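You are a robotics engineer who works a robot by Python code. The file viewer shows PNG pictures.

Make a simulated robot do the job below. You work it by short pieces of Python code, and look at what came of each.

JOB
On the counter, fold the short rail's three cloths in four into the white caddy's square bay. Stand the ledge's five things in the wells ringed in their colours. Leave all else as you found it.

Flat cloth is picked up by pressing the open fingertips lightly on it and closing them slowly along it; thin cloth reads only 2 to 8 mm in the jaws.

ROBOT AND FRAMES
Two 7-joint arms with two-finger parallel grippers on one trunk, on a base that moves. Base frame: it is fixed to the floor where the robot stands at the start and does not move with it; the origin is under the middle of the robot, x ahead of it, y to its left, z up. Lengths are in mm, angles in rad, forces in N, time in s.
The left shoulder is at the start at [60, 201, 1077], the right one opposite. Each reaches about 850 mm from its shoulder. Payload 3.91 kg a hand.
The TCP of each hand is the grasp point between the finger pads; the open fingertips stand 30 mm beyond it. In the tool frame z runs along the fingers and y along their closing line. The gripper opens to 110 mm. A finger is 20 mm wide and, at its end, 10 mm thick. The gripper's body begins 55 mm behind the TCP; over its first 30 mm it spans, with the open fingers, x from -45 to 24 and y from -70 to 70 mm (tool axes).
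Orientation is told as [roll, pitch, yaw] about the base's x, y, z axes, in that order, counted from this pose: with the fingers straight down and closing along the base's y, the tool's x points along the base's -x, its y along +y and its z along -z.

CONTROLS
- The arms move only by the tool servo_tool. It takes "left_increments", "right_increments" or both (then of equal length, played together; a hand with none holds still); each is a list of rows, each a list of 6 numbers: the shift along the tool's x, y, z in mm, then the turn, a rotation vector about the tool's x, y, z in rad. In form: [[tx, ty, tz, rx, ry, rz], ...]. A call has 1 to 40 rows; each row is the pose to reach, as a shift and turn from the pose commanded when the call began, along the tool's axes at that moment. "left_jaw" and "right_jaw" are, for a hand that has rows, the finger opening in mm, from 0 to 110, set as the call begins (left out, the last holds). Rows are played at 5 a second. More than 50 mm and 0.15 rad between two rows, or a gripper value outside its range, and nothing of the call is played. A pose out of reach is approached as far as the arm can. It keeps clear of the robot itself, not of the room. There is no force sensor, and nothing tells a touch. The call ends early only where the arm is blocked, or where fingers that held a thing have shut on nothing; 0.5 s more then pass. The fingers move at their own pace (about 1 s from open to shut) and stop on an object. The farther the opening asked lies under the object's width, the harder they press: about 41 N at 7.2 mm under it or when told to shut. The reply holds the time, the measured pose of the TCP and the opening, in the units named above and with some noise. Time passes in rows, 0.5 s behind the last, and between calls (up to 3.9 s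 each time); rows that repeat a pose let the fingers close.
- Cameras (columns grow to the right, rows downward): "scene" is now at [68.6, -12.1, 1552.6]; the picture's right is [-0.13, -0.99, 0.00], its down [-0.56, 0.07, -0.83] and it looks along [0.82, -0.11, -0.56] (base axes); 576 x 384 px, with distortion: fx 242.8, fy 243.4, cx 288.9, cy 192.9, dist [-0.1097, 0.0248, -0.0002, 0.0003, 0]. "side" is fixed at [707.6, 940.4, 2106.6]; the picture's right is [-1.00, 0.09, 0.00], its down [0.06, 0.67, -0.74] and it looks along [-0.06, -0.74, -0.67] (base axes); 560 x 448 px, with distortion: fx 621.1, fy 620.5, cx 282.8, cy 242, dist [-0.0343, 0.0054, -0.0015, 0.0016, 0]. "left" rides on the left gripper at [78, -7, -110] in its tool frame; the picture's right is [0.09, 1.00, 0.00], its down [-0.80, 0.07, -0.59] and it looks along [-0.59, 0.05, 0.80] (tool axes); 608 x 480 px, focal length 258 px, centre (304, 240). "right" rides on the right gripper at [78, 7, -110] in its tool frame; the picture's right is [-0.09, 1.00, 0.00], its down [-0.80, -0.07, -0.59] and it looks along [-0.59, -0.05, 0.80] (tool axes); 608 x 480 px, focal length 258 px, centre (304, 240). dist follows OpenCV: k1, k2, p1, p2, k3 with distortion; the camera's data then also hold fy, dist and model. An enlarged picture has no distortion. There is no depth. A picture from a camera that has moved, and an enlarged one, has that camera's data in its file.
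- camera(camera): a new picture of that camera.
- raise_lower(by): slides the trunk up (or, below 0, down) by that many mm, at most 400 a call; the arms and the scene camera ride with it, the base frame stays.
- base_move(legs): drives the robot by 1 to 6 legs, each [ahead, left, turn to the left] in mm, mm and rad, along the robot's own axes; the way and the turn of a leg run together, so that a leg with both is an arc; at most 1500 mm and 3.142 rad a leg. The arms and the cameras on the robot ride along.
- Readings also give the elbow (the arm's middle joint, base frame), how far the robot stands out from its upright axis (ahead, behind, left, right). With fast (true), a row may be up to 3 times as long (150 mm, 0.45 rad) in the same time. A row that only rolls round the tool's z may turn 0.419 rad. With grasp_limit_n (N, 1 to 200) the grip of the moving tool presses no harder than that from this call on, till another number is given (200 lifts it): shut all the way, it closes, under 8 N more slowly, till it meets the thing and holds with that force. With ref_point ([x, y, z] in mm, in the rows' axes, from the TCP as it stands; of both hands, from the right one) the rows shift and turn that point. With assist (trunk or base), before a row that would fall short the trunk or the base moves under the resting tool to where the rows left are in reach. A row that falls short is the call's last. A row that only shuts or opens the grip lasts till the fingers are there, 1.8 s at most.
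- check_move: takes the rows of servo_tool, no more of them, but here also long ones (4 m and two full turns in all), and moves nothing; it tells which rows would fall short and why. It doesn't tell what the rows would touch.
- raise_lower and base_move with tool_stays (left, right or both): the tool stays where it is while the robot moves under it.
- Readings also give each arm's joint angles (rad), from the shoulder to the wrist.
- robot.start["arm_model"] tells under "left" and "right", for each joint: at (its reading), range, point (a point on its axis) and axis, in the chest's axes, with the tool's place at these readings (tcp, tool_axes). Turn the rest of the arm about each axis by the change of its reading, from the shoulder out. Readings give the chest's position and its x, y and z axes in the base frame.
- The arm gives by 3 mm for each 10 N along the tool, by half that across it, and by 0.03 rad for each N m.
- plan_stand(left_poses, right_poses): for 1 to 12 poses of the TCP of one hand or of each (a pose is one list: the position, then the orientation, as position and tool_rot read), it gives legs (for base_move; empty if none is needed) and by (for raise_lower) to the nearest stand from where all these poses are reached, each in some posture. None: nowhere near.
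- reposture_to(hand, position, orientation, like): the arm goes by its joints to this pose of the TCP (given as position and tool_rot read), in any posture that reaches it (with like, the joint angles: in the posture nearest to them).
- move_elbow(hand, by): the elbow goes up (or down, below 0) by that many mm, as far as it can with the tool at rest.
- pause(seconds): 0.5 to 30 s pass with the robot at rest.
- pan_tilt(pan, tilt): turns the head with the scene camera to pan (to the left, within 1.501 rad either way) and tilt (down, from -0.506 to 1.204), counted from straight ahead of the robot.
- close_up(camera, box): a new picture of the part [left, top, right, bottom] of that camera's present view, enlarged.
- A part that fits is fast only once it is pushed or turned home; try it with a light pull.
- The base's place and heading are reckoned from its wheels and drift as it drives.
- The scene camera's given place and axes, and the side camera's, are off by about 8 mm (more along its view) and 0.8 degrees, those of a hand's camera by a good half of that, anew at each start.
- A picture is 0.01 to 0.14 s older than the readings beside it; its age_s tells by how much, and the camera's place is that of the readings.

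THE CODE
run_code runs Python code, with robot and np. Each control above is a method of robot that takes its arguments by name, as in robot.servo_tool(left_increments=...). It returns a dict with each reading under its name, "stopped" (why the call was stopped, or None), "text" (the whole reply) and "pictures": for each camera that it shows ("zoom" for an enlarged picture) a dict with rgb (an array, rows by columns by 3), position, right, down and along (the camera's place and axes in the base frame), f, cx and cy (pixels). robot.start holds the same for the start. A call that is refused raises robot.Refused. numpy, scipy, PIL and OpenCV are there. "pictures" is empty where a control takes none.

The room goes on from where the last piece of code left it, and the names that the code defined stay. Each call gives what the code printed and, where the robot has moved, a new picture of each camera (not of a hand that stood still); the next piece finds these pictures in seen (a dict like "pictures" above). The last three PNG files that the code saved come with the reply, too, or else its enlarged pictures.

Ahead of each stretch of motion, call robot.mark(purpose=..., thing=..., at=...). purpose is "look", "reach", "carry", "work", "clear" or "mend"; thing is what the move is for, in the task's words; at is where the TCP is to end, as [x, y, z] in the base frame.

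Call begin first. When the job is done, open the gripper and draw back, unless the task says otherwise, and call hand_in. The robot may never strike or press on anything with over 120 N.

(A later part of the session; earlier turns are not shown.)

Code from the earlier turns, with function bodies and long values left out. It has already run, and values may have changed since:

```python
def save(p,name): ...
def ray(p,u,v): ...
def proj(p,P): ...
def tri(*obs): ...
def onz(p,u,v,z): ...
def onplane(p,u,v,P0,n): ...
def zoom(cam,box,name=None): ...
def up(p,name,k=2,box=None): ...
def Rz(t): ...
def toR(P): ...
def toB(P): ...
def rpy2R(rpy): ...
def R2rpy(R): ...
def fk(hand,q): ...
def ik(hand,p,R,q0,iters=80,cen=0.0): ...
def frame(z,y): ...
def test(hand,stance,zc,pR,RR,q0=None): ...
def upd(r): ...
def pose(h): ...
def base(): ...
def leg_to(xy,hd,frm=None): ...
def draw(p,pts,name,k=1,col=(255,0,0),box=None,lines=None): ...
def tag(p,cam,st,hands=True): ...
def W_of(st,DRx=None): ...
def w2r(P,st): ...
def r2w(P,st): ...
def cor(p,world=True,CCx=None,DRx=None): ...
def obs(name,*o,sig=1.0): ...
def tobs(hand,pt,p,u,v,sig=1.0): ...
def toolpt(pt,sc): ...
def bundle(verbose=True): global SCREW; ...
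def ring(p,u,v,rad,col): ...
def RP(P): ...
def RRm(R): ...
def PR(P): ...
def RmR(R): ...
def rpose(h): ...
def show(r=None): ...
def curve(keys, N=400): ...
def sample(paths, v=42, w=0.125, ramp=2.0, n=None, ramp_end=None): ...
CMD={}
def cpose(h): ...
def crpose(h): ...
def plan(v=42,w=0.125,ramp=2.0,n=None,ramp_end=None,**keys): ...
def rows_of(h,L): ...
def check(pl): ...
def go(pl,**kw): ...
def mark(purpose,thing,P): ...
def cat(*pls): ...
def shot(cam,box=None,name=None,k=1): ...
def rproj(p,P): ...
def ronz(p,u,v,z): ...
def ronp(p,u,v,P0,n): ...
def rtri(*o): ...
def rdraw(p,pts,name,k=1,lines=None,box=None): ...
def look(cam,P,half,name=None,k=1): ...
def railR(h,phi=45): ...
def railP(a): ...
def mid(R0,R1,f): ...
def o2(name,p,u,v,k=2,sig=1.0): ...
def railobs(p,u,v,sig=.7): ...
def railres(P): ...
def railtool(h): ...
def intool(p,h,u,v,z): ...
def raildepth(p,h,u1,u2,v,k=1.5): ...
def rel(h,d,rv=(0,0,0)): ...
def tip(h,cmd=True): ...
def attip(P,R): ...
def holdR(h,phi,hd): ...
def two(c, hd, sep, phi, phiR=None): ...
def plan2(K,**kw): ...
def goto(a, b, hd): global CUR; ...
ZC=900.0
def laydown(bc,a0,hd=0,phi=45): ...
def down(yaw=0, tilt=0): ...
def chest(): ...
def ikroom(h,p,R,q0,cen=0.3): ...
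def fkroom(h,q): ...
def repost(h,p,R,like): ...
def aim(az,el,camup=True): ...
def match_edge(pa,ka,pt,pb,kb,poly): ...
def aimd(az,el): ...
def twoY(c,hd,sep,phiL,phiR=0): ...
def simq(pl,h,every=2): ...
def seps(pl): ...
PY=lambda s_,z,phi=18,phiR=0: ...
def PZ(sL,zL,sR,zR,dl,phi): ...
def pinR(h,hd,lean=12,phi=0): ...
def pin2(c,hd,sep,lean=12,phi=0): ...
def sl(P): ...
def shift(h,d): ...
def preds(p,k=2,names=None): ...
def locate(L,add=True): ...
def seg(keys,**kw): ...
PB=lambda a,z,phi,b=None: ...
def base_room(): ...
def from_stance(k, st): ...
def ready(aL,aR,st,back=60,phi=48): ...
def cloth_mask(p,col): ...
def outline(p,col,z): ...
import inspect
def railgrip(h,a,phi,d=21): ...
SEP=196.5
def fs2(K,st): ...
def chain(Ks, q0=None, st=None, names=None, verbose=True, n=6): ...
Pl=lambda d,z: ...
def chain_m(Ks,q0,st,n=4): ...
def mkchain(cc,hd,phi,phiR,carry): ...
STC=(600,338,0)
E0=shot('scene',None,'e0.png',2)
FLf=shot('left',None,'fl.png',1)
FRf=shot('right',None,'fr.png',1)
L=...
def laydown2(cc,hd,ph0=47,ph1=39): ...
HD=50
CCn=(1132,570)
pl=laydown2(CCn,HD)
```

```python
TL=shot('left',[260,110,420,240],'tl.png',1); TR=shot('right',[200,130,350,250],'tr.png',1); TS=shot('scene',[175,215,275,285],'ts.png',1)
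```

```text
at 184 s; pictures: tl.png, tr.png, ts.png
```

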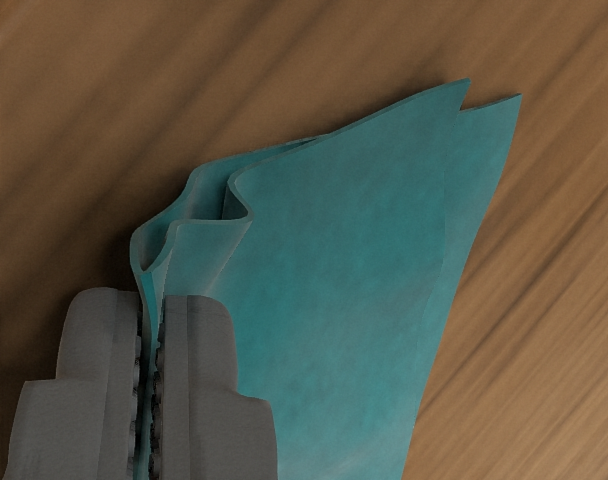

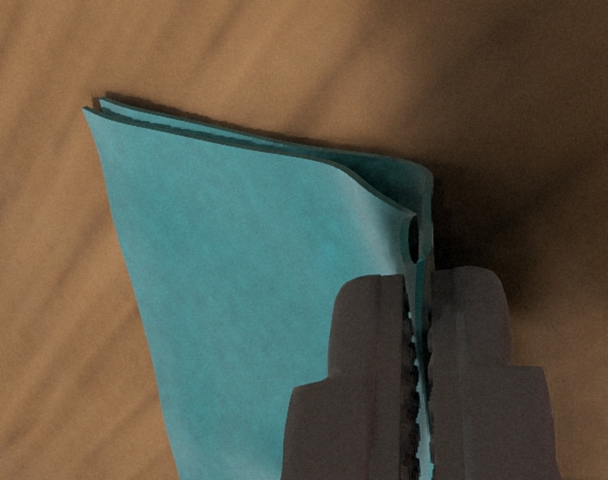

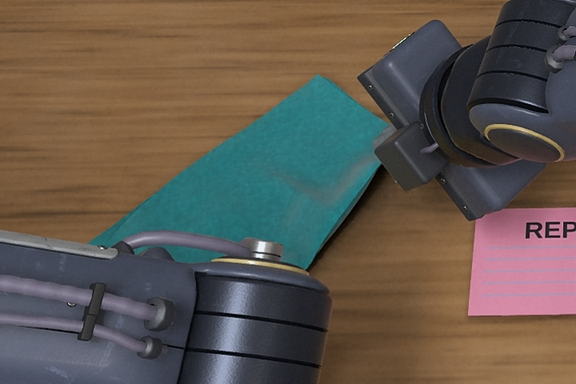

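```python
f=Rz(np.radians(HD))@np.array([1.,0,0]);cc=np.array([CCn[0],CCn[1],ZC]);c=cc-40*f
Pl=lambda d,z,ph:two(c+f*d+[0,0,z],HD,SEP,ph)
K0=(crpose('left'),crpose('right'))
hold={h:[crpose(h)]*2 for h in('left','right')}
K1_=tuple((p-45*R[:,2],R) for p,R in K0)
K=[K1_,two(c-22*f+[0,0,92],HD-8,190,33),pin2(cc-15*f+[0,0,112],HD-48,150,13,8),pin2(cc+[0,0,85],HD-90,105,13)]
p2=plan2(K,v=34,ramp=2)
pl=cat(hold,p2);print(len(pl['left']))
simq(pl,'left',3);simq(pl,'right',2);check(pl)
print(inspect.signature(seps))
try: print(seps(pl))
except Exception as e: print(e)
for k in K: print([ (p+30*R[:,2]).round().tolist() for p,R in k],[np.round(R[:,0],2).tolist() for p,R in k])
```

```text
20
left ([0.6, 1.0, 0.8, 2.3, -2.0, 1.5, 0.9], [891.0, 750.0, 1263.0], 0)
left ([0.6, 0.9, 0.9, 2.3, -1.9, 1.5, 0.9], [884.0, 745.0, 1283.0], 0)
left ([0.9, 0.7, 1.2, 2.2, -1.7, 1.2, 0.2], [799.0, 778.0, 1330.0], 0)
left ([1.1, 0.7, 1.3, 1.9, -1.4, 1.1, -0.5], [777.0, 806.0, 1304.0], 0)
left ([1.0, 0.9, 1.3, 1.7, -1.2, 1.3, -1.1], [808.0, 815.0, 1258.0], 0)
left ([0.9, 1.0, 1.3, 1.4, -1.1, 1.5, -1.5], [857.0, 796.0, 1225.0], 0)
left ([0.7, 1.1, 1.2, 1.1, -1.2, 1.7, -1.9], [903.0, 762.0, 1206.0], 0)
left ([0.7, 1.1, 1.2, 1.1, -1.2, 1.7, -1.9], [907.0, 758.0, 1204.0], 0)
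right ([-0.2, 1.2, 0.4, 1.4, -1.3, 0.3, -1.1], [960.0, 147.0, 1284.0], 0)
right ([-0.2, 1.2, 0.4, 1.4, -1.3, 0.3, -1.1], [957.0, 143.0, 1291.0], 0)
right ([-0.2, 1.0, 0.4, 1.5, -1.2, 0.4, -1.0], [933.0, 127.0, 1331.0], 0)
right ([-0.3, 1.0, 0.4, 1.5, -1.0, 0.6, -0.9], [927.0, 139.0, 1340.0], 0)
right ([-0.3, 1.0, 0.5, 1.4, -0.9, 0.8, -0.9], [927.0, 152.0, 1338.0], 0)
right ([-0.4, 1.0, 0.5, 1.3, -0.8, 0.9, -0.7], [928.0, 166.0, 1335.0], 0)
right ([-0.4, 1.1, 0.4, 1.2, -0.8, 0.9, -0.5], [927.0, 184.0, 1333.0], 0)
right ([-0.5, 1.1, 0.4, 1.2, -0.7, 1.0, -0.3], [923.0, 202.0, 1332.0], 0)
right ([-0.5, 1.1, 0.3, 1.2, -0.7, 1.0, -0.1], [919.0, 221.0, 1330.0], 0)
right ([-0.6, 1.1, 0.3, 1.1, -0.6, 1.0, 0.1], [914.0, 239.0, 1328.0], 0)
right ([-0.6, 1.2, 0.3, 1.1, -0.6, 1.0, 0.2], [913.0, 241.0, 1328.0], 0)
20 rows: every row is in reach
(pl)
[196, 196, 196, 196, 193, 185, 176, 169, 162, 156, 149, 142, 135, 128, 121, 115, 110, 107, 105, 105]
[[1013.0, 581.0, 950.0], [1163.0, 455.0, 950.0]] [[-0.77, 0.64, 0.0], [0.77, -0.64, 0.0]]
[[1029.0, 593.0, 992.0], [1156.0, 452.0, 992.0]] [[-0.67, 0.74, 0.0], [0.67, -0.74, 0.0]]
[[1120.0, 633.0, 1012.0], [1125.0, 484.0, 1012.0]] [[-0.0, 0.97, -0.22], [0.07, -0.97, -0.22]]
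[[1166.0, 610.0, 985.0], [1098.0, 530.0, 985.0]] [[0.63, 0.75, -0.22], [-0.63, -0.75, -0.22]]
at 184 s; pictures: scene, side
```

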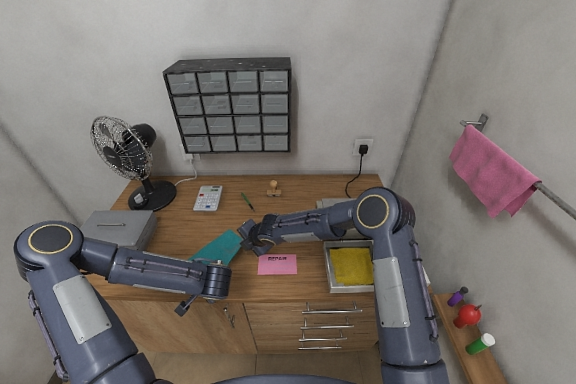

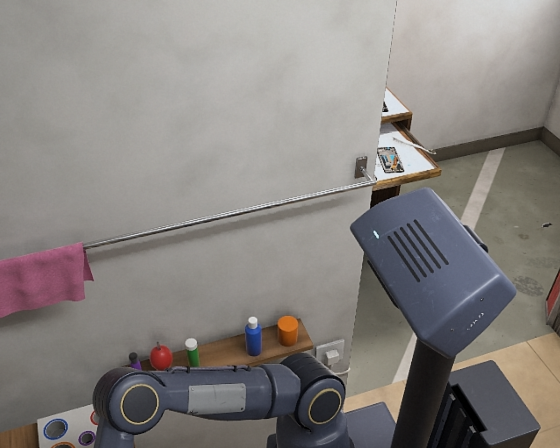

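```python
mark('clear','teal cloth',K[-1][0][0])
r=go(pl,left_jaw=17,right_jaw=17)
FLf=shot('left',None,'fl.png',2); FRf=shot('right',None,'fr.png',2); TS=shot('scene',[165,205,285,300],'ts.png',2)
```

```text
left err tool [ 0.7 -0.5  0.2] rot [0.004, -0.0, -0.002]
right err tool [-0.8  0.3  0.2] rot [-0.002, 0.002, 0.004]
at 189 s; pictures: scene, right, left, side, fl.png, fr.png, ts.png
```

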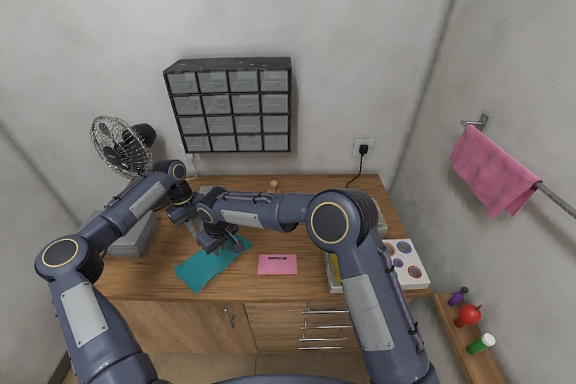

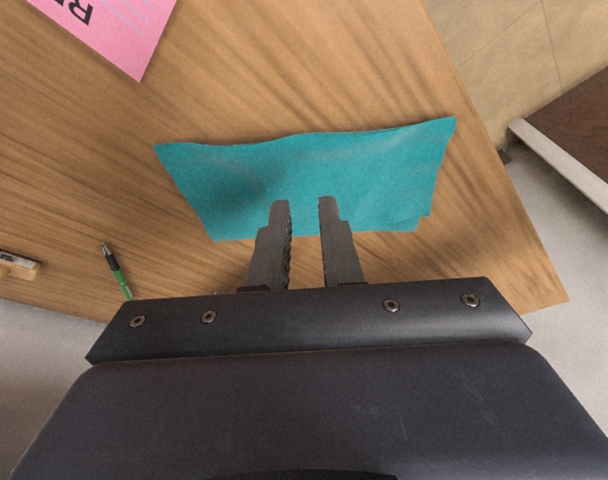

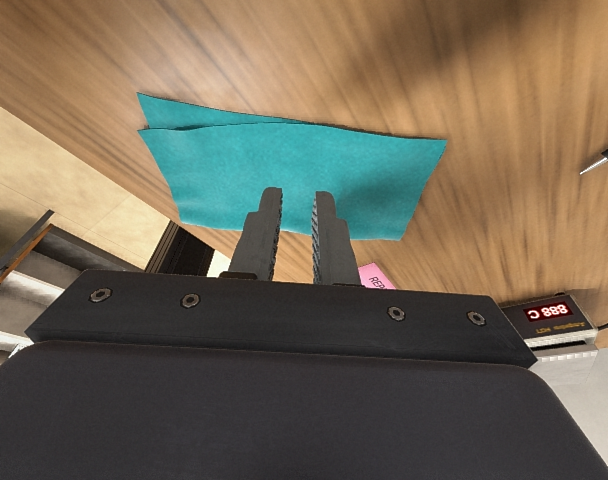

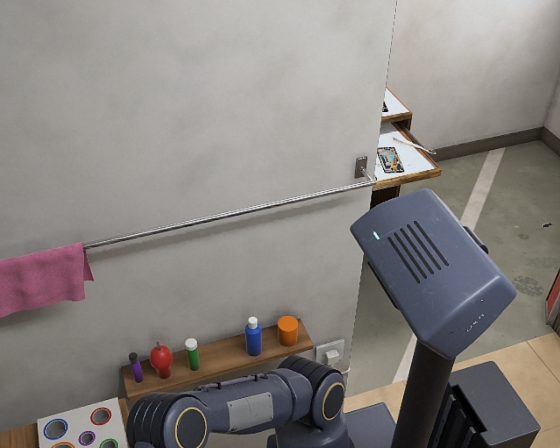

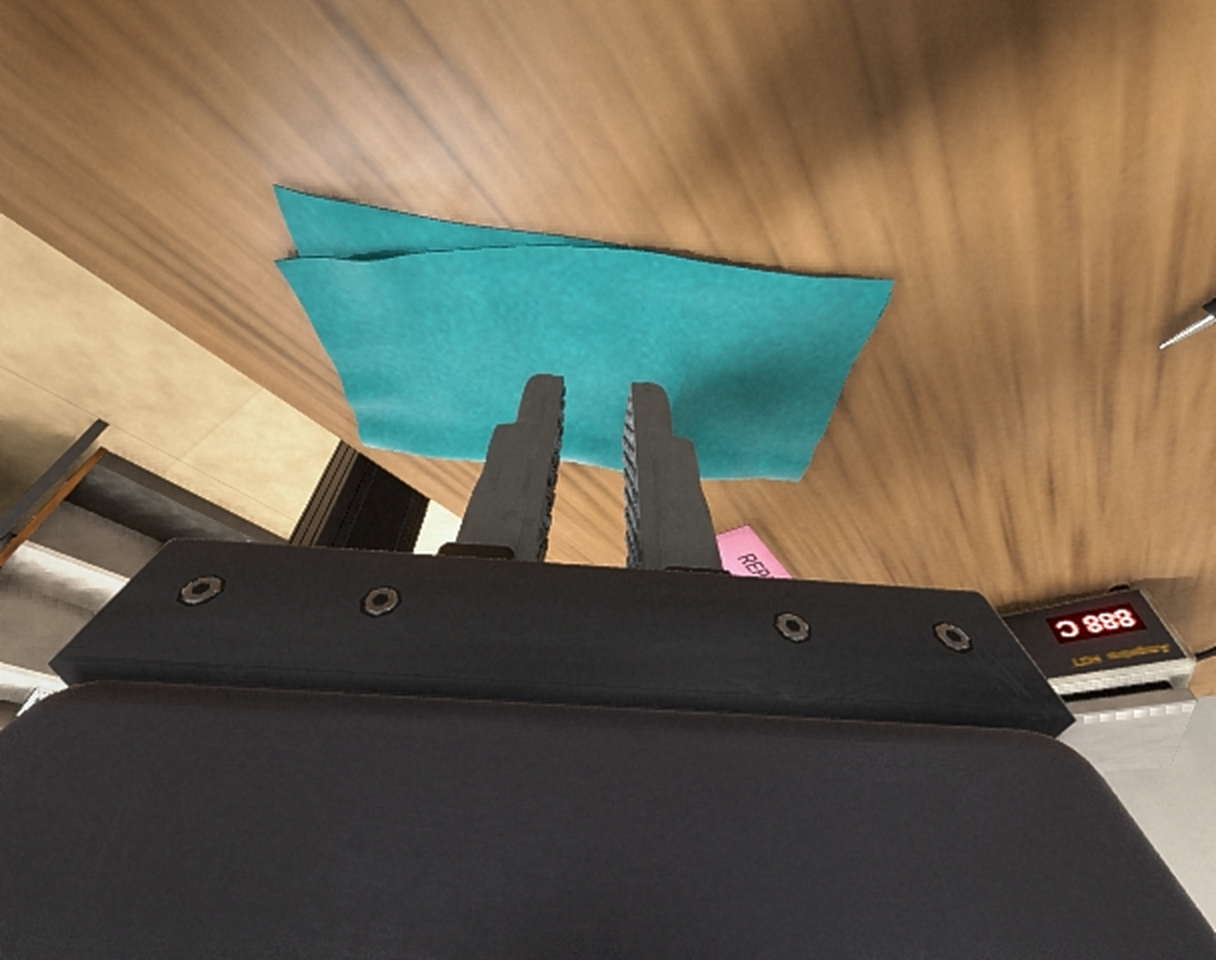

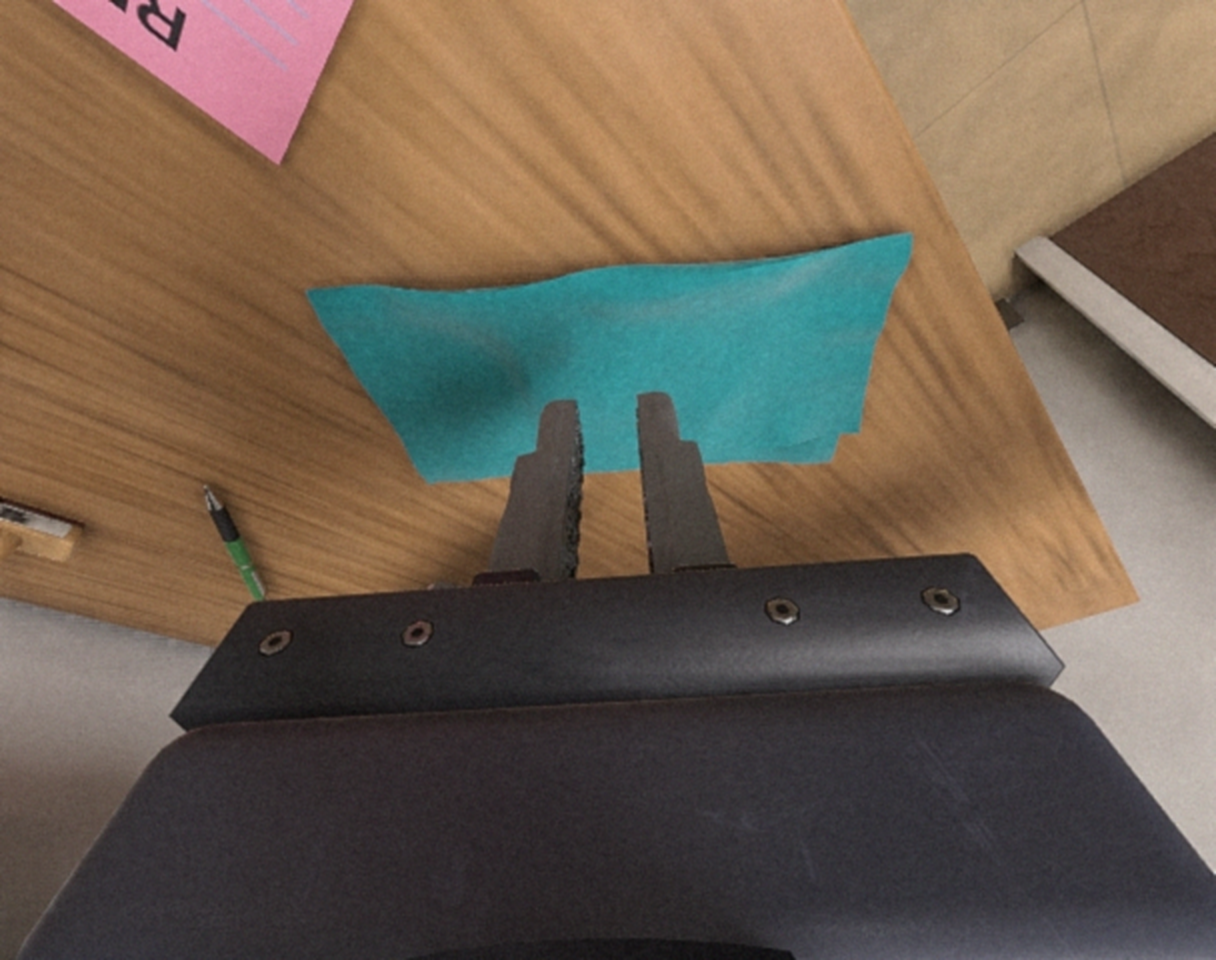

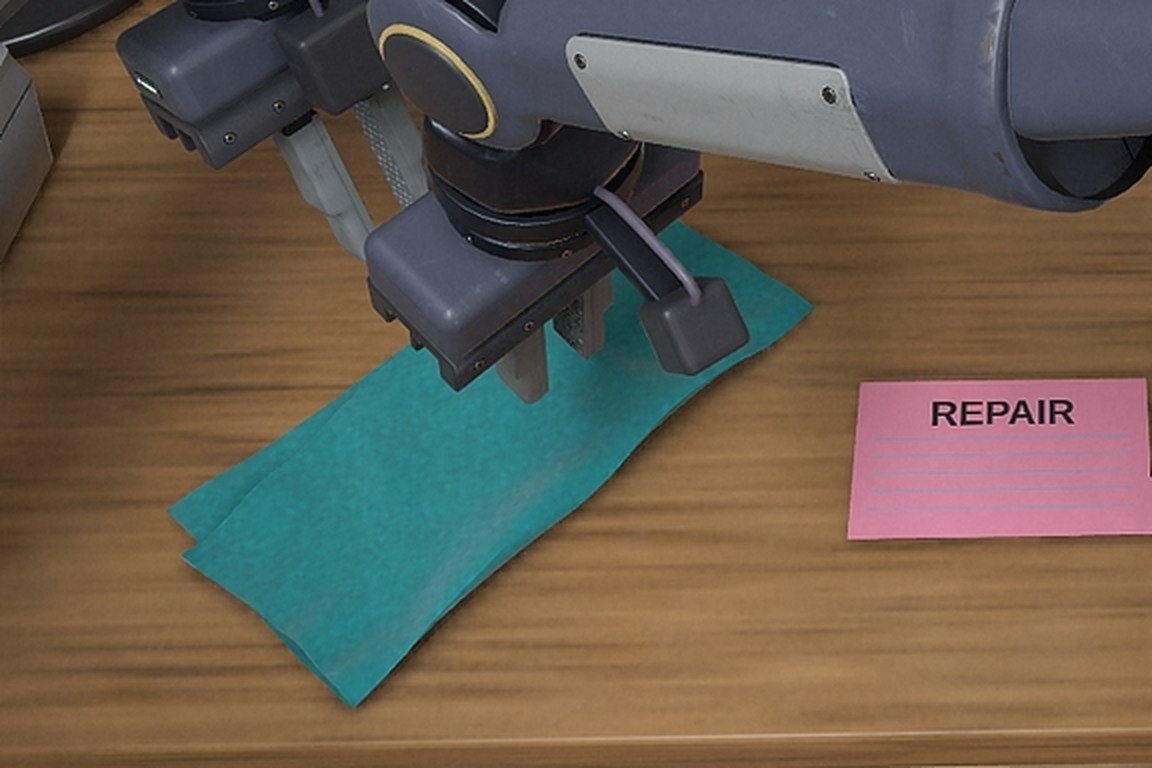

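```python
def T2(*o): 
    P,e=rtri(*[(p,u/2,v/2) for p,u,v in o]);return P,e
pts={'hemL_bot':T2((FLf,274,185),(FRf,834,461),(TS,168,512)),'hemL_top':T2((FLf,276,262),(FRf,860,432),(TS,182,556)),'hemR':T2((FLf,893,281),(FRf,428,483)),
'foldL':T2((FLf,362,445),(FRf,912,234),(TS,354,708)),'foldR':T2((FLf,800,480),(FRf,306,292),(TS,814,307))}
for k,v in pts.items(): print(k,v)
l=Rz(np.radians(HD))@np.array([0,1.,0])
loc=lambda P:np.array([(P-cc)@l,(P-cc)@f,P[2]])
for k,v in pts.items(): print(k,loc(v[0]))
for u,v in((480,250),(540,245),(600,243),(660,252)): print('hem top',loc(ronz(FLf,u/2,v/2,904)))
for u,v in((480,226),(540,235)): print('hem bot',loc(ronz(FLf,u/2,v/2,902)))
for u,v in((500,287),(560,275),(610,267),(660,263),(720,262)): print('fold',loc(ronz(FRf,u/2,v/2,905)))
```

```text
hemL_bot (array([1084.2,  703.1,  900.5]), [0.2, 0.3, 0.2])
hemL_top (array([1061.6,  687.3,  905.2]), [0.5, 0.8, 0.5])
hemR (array([1257.4,  542.2,  901.4]), [0.6, 0.6])
foldL (array([998.8, 602.8, 902.3]), [2.5, 1.9, 1.0])
foldR (array([1185. ,  443.8,  900.7]), [0.1, 0.5, 0.5])
hemL_bot [122.1  71.3 900.5]
hemL_top [129.4  44.6 905.2]
hemR [-114.    59.3  901.4]
foldL [123.1 -60.5 902.3]
foldR [-121.8  -62.6  900.7]
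hem top [ 49.2  56.7 904. ]
hem top [ 26.2  60.9 904. ]
hem top [  3.6  64.  904. ]
hem top [-19.4  62.9 904. ]
hem bot [ 48.8  64.9 902. ]
hem bot [ 26.4  63.8 902. ]
fold [-41.4 -57.7 905. ]
fold [-16.5 -60.1 905. ]
fold [  3.6 -61.2 905. ]
fold [ 23.3 -60.7 905. ]
fold [ 46.8 -58.5 905. ]
at 189 s; pictures: none, as the robot has not moved
```

```python
pc=cc+12*l+1*f;pc[2]=0;SP=87;LEAN=13;HP=-38
PP=lambda z:pin2(pc+[0,0,z],HP,SP,LEAN)
pl=plan2([PP(935),PP(912),PP(901.3)],v=22,ramp=1.5,ramp_end=3.5)
print(len(pl['left']))
mark('reach','teal cloth',PP(901.3)[0][0])
r=go(pl,left_jaw=37,right_jaw=37)
print(tip('left',False),tip('right',False))
TL=shot('left',[200,110,400,270],'tl.png',1); TR=shot('right',[200,110,400,270],'tr.png',1)
```

```text
7
left err tool [-0.7  0.  -3.3] rot [-0.002, -0.0, 0.001]
right err tool [-1.1 -0.2 -2. ] rot [0.0, -0.005, 0.001]
[1150.3  612.8  904.7] [1097.3  544.7  903.5]
at 191 s; pictures: scene, right, left, side, tl.png, tr.png
```

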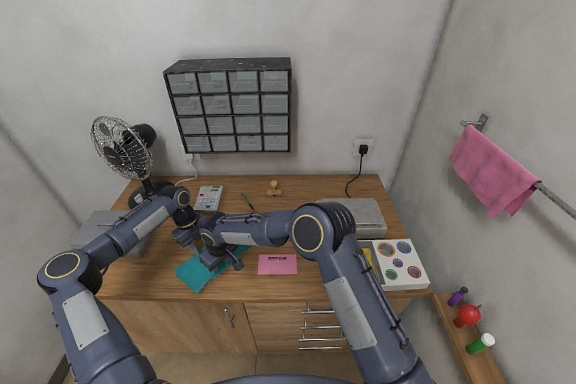

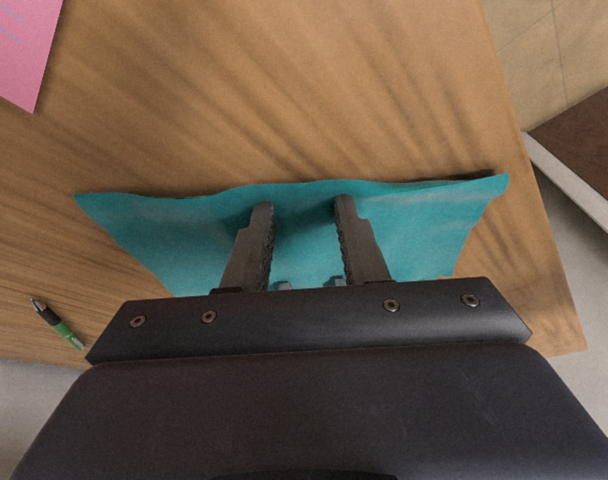

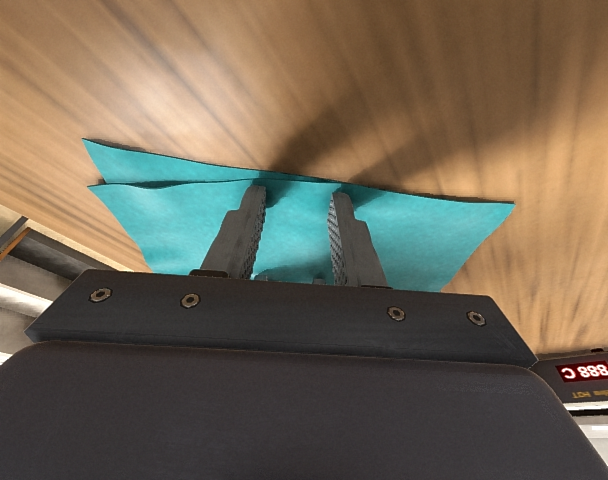

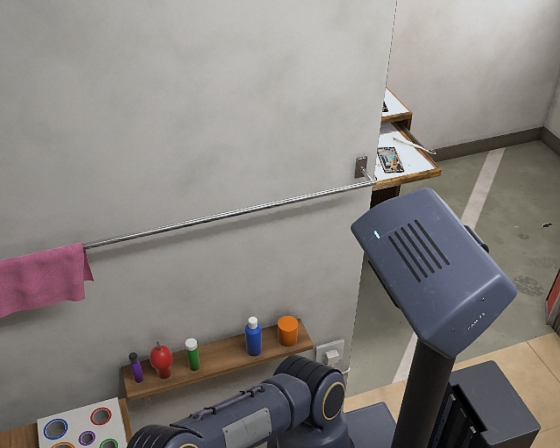

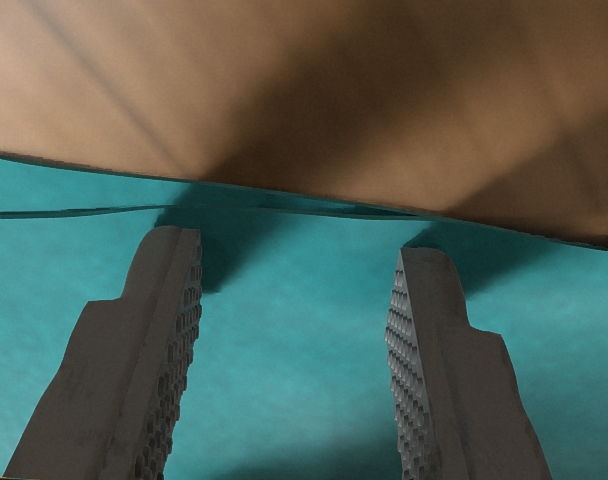

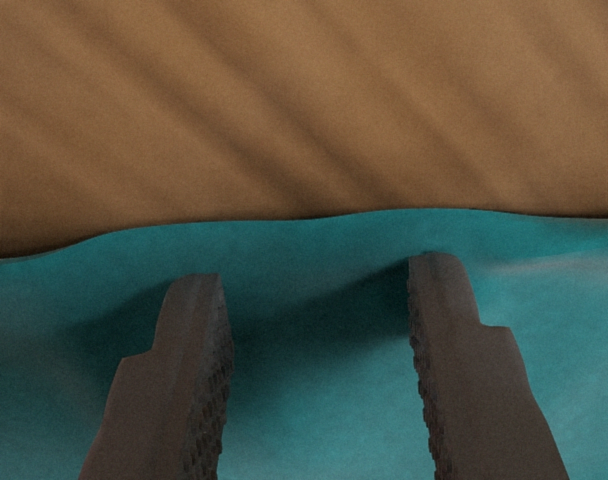

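```python
mark('work','teal cloth',PP(902)[0][0])
r=upd(robot.servo_tool(left_increments=[[0,0,-1.0,0,0,0]],right_increments=[[0,0,0,0,0,0]],left_jaw=0,right_jaw=0,grasp_limit_n=7.5));show(r)
TL=shot('left',[200,110,400,270],'tl.png',1); TR=shot('right',[200,110,400,270],'tr.png',1)
```

```text
left room [1154.7  618.5  933.8] z [-0.14, -0.18, -0.97] y [0.79, -0.62, 0.0] w 25.5 q [0.77, 1.24, 1.18, 1.22, -1.23, 1.53, -1.85] elb [ 895.  775. 1167.]
right room [1093.5  539.4  932.6] z [0.14, 0.18, -0.97] y [-0.79, 0.62, 0.0] w 30.0 q [-0.59, 1.3, 0.26, 1.12, -0.65, 0.83, 0.18] elb [ 928.  263. 1285.]
base [595.6 330.8] -1.19 chest 1139.4 t 191.9 out [630.0, 290.0, 520.0, 300.0]
at 192 s; pictures: scene, right, left, side, tl.png, tr.png
```

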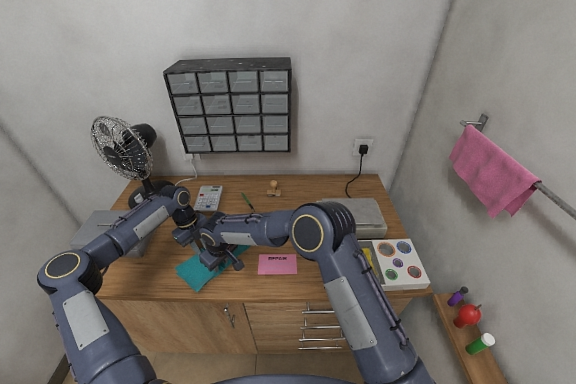

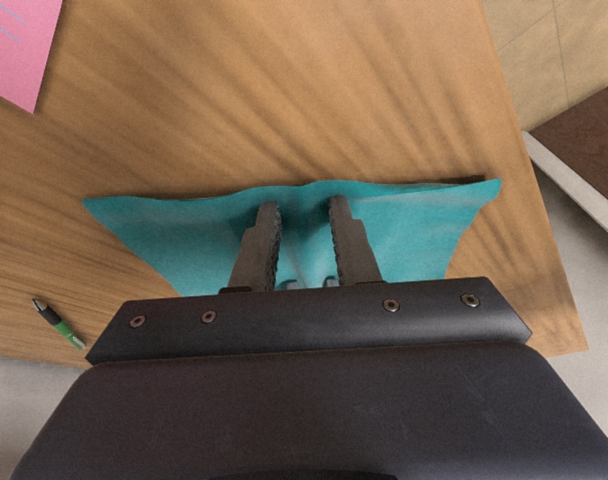

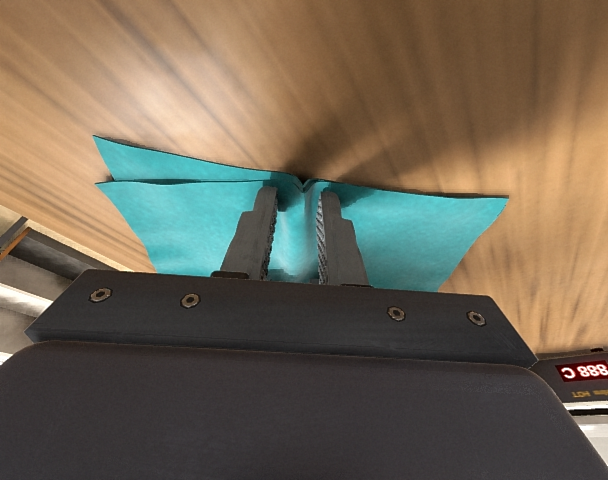

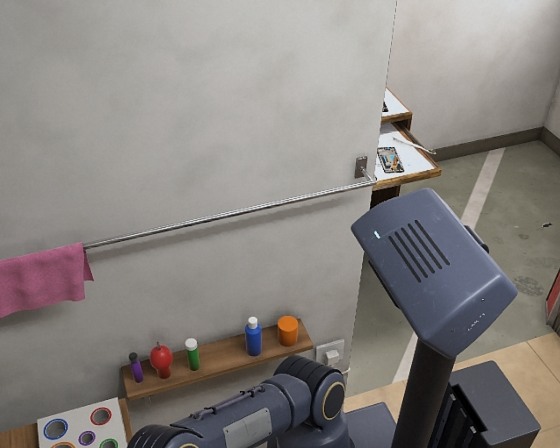

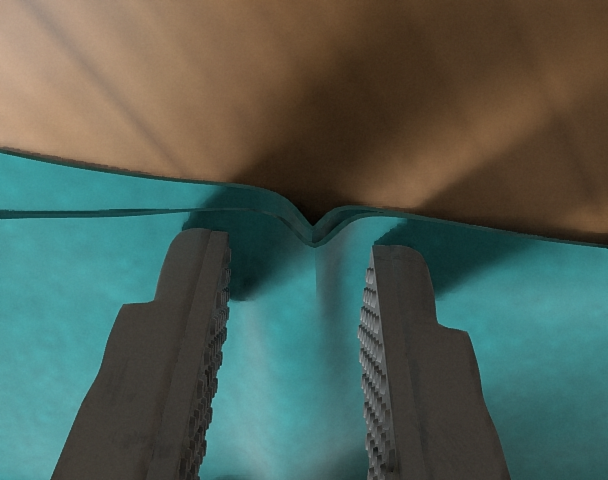

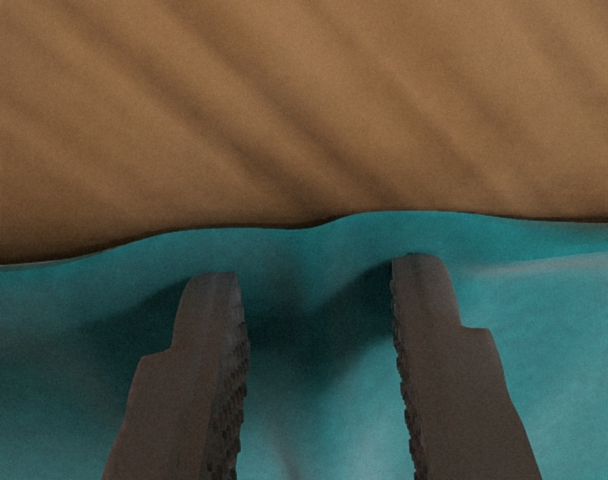

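```python
r=robot.camera(camera='left');print(r['text'][:900])
TL=shot('left',[200,110,400,270],'tl.png',1); TR=shot('right',[200,110,400,270],'tr.png',1)
```

```text
taken
at 192 s; pictures: tl.png, tr.png
```

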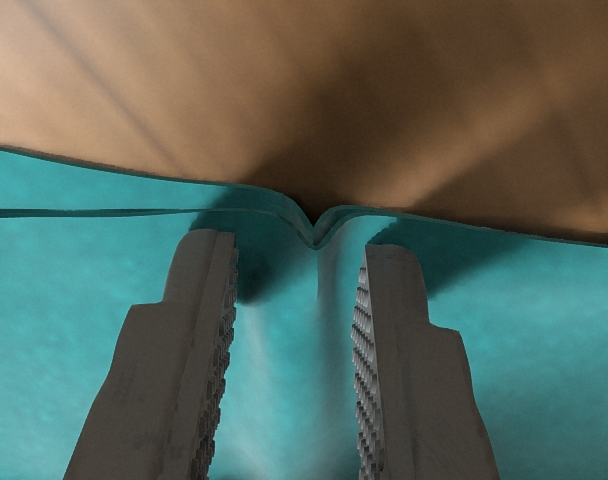

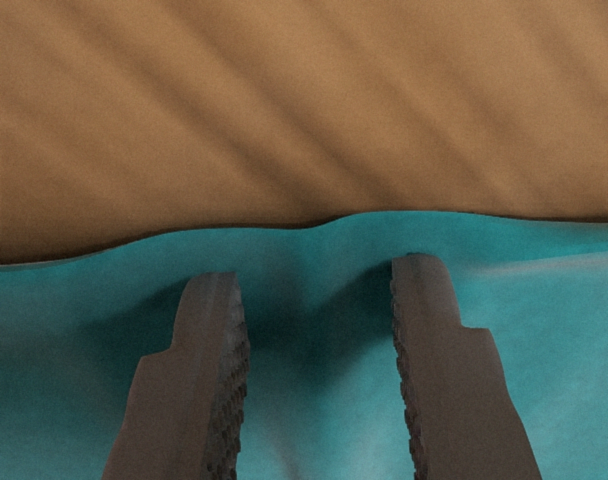

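```python
z6=[[0,0,0,0,0,0]]
r=upd(robot.servo_tool(left_increments=z6,right_increments=z6,left_jaw=0,right_jaw=0,grasp_limit_n=14));show(r)
TL=shot('left',[200,110,400,270],'tl.png',1); TR=shot('right',[200,110,400,270],'tr.png',1)
```

```text
left room [1155.   618.4  933.8] z [-0.14, -0.18, -0.97] y [0.79, -0.62, 0.0] w 12.3 q [0.77, 1.24, 1.18, 1.22, -1.23, 1.53, -1.85] elb [ 896.  775. 1167.]
right room [1093.6  539.8  932.7] z [0.14, 0.18, -0.97] y [-0.79, 0.62, 0.0] w 18.6 q [-0.59, 1.31, 0.26, 1.11, -0.65, 0.84, 0.18] elb [ 928.  264. 1285.]
base [595.6 330.8] -1.19 chest 1139.4 t 192.9 out [630.0, 290.0, 520.0, 300.0]
at 193 s; pictures: scene, right, left, side, tl.png, tr.png
```

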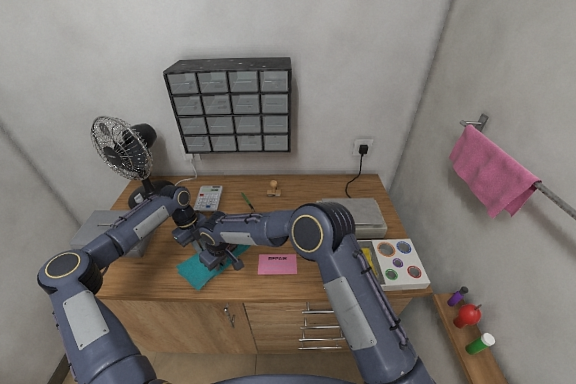

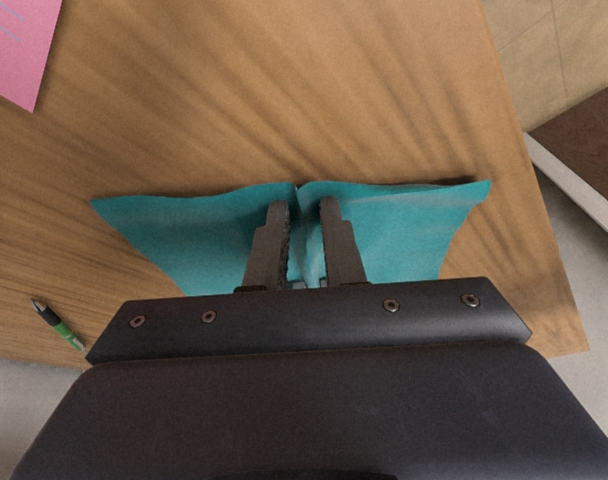

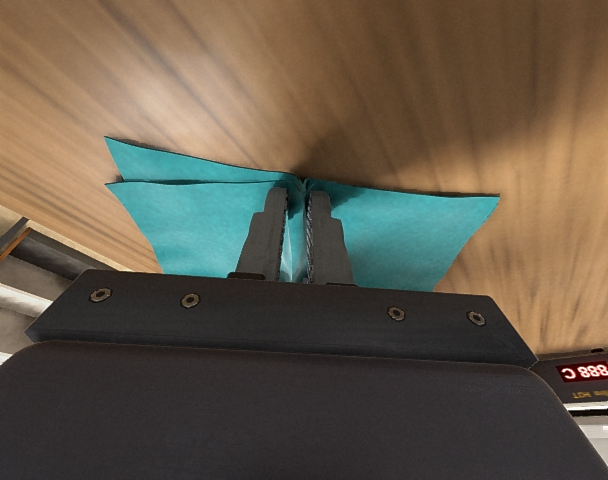

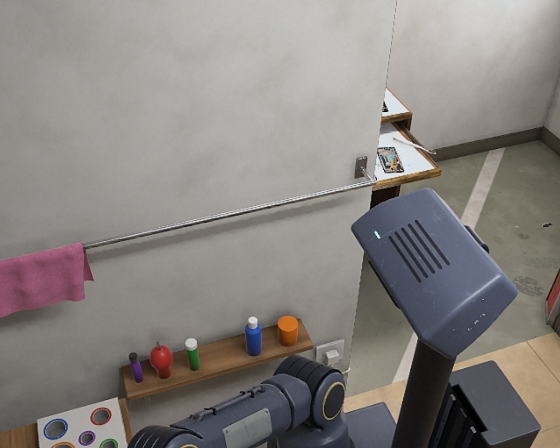

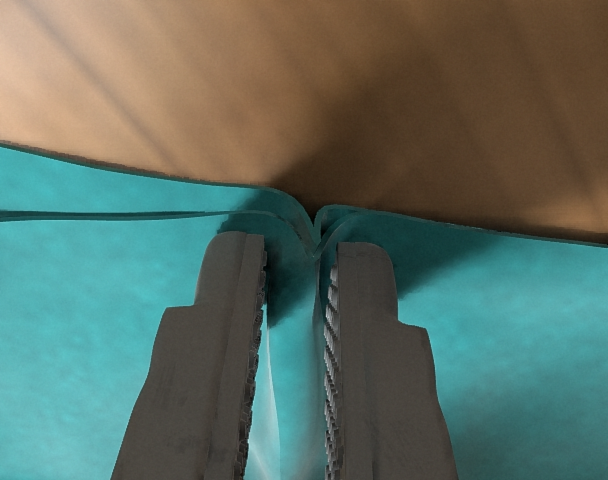

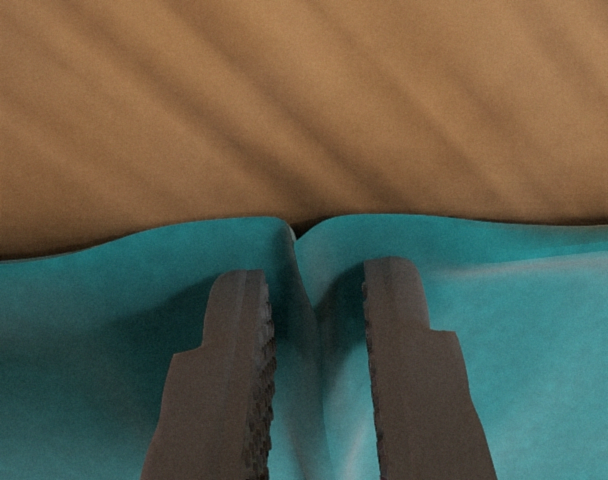

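```python
rows=[[0,0,-0.5,0,0,0],[0,0,-0.8,0,0,0],[0,0,-1.0,0,0,0],[0,0,-1.0,0,0,0]]
r=upd(robot.servo_tool(left_increments=rows,right_increments=rows,left_jaw=0,right_jaw=0,grasp_limit_n=25));show(r)
TL=shot('left',[200,110,400,270],'tl.png',1); TR=shot('right',[200,110,400,270],'tr.png',1)
```

```text
left room [1154.9  618.4  933.9] z [-0.14, -0.18, -0.97] y [0.79, -0.62, 0.0] w 7.5 q [0.77, 1.24, 1.18, 1.22, -1.23, 1.52, -1.85] elb [ 895.  775. 1167.]
right room [1093.3  539.3  933.1] z [0.14, 0.18, -0.97] y [-0.79, 0.62, 0.0] w 3.3 q [-0.59, 1.3, 0.26, 1.12, -0.65, 0.83, 0.18] elb [ 928.  263. 1286.]
base [595.6 330.8] -1.19 chest 1139.4 t 194.5 out [630.0, 290.0, 520.0, 300.0]
at 195 s; pictures: scene, right, left, side, tl.png, tr.png
```

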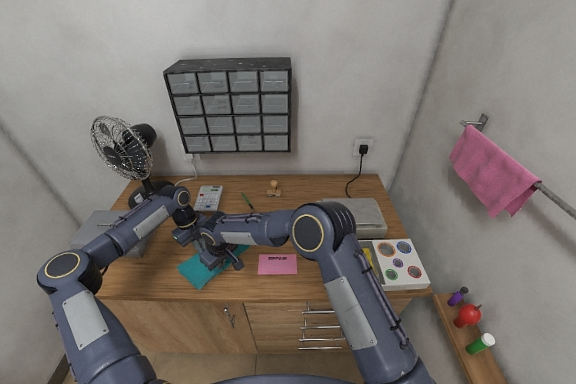

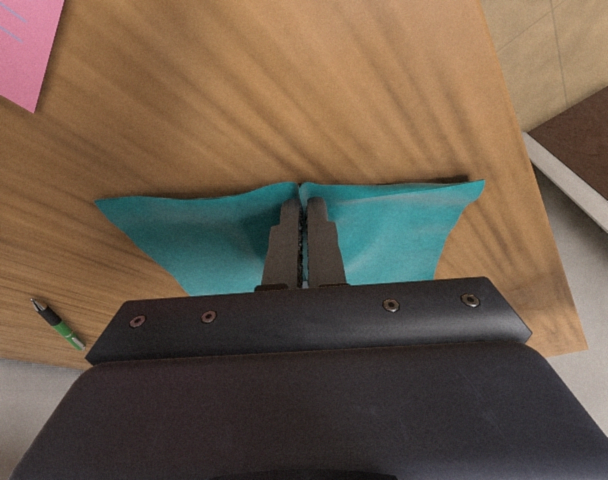

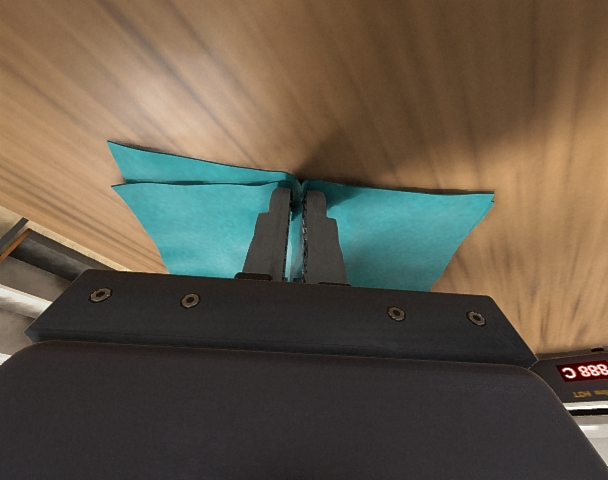

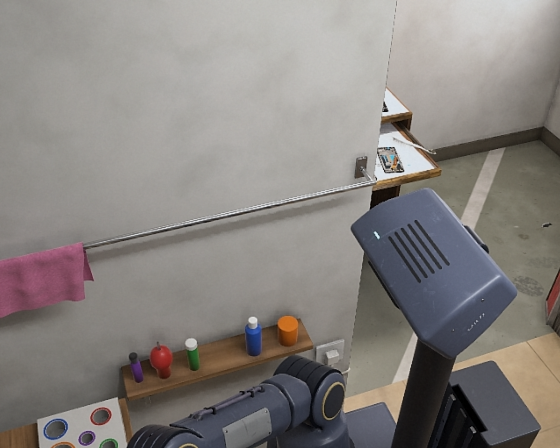

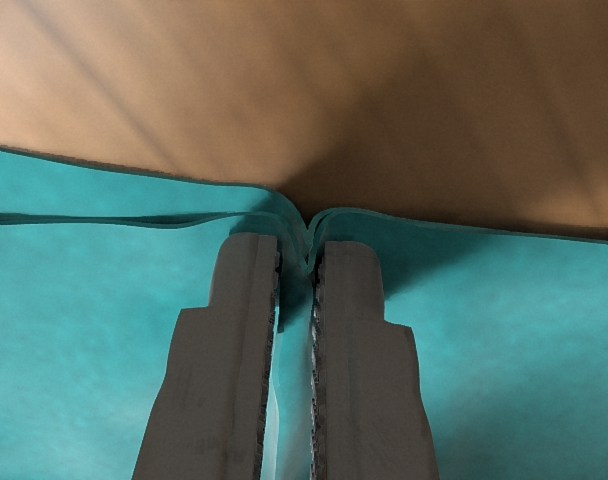

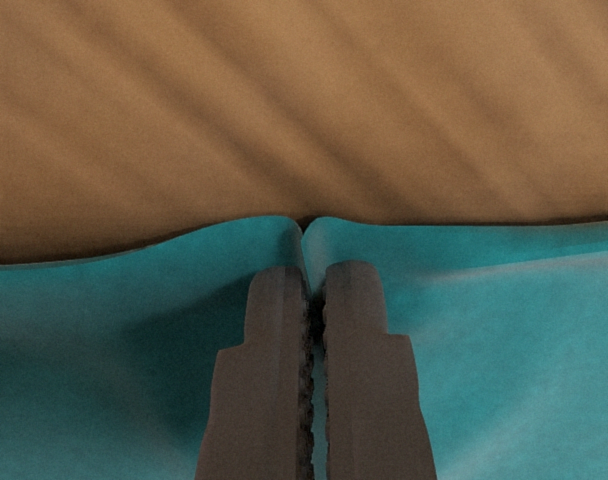

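```python
CMD.clear()
pl=plan2([PP(925),PP(985),pin2(pc+[-8,-12,1045],HP+6,SP,LEAN)],v=22,ramp=3,ramp_end=2)
mark('work','teal cloth',pl['left'][-1][0])
r=go(pl,grasp_limit_n=15);show(r)
TS=shot('side',[0,300,200,448],'ts.png',1) if False else None
TL=shot('left',[170,80,440,290],'tl.png',1); TR=shot('right',[170,80,440,290],'tr.png',1)
```

```text
left err tool [1.  0.4 1.2] rot [0.003, -0.003, -0.003]
right err tool [-0.1  0.5  1.3] rot [0.001, 0.005, -0.004]
left room [1142.7  609.5 1072.8] z [-0.12, -0.19, -0.97] y [0.85, -0.53, -0.0] w 8.1 q [0.73, 1.02, 1.31, 1.22, -1.06, 1.72, -1.69] elb [ 880.  770. 1240.]
right room [1088.6  524.4 1073. ] z [0.12, 0.19, -0.98] y [-0.85, 0.53, -0.0] w 3.3 q [-0.59, 1.08, 0.36, 1.08, -0.57, 1.11, 0.0] elb [ 902.  227. 1347.]
base [595.6 330.8] -1.19 chest 1139.0 t 196.9 out [620.0, 290.0, 520.0, 300.0]
at 197 s; pictures: scene, right, left, side, tl.png, tr.png
```

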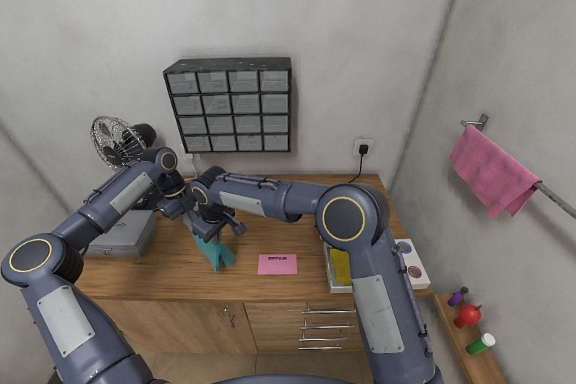

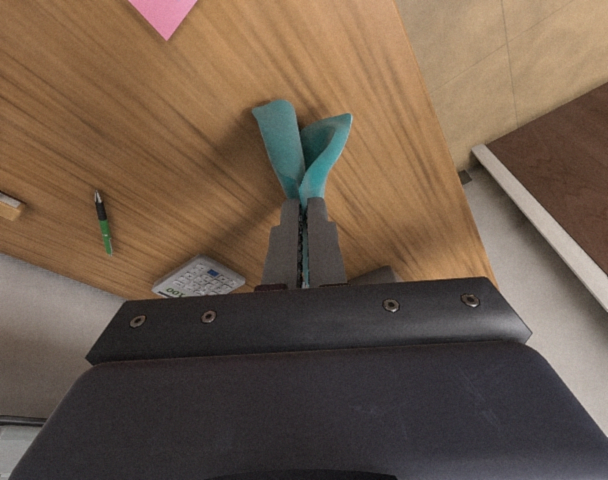

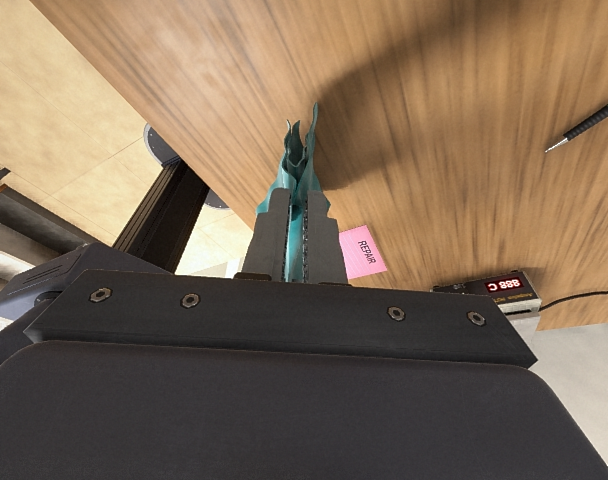

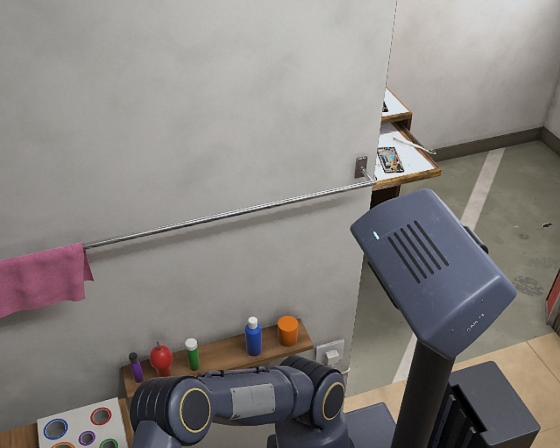

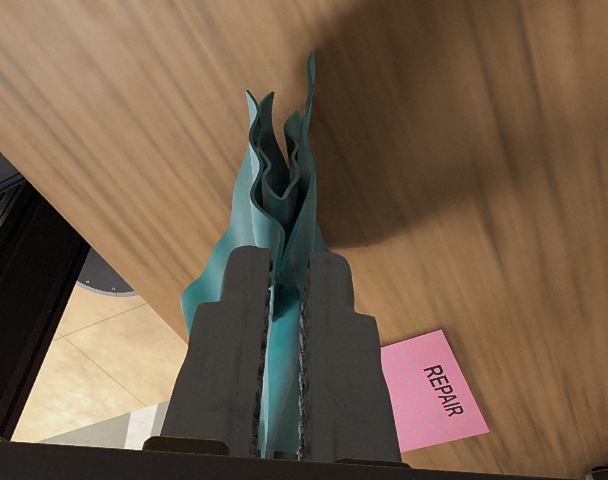

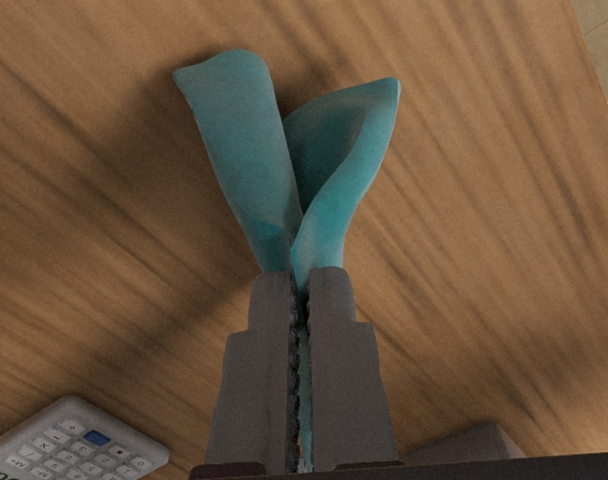

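```python
TL=shot('left',[260,90,350,220],'tl.png',2); TS=shot('scene',[175,205,255,280],'ts.png',2)
P_,R_=rpose('left')
```

```text
at 199 s; pictures: tl.png, ts.png
```

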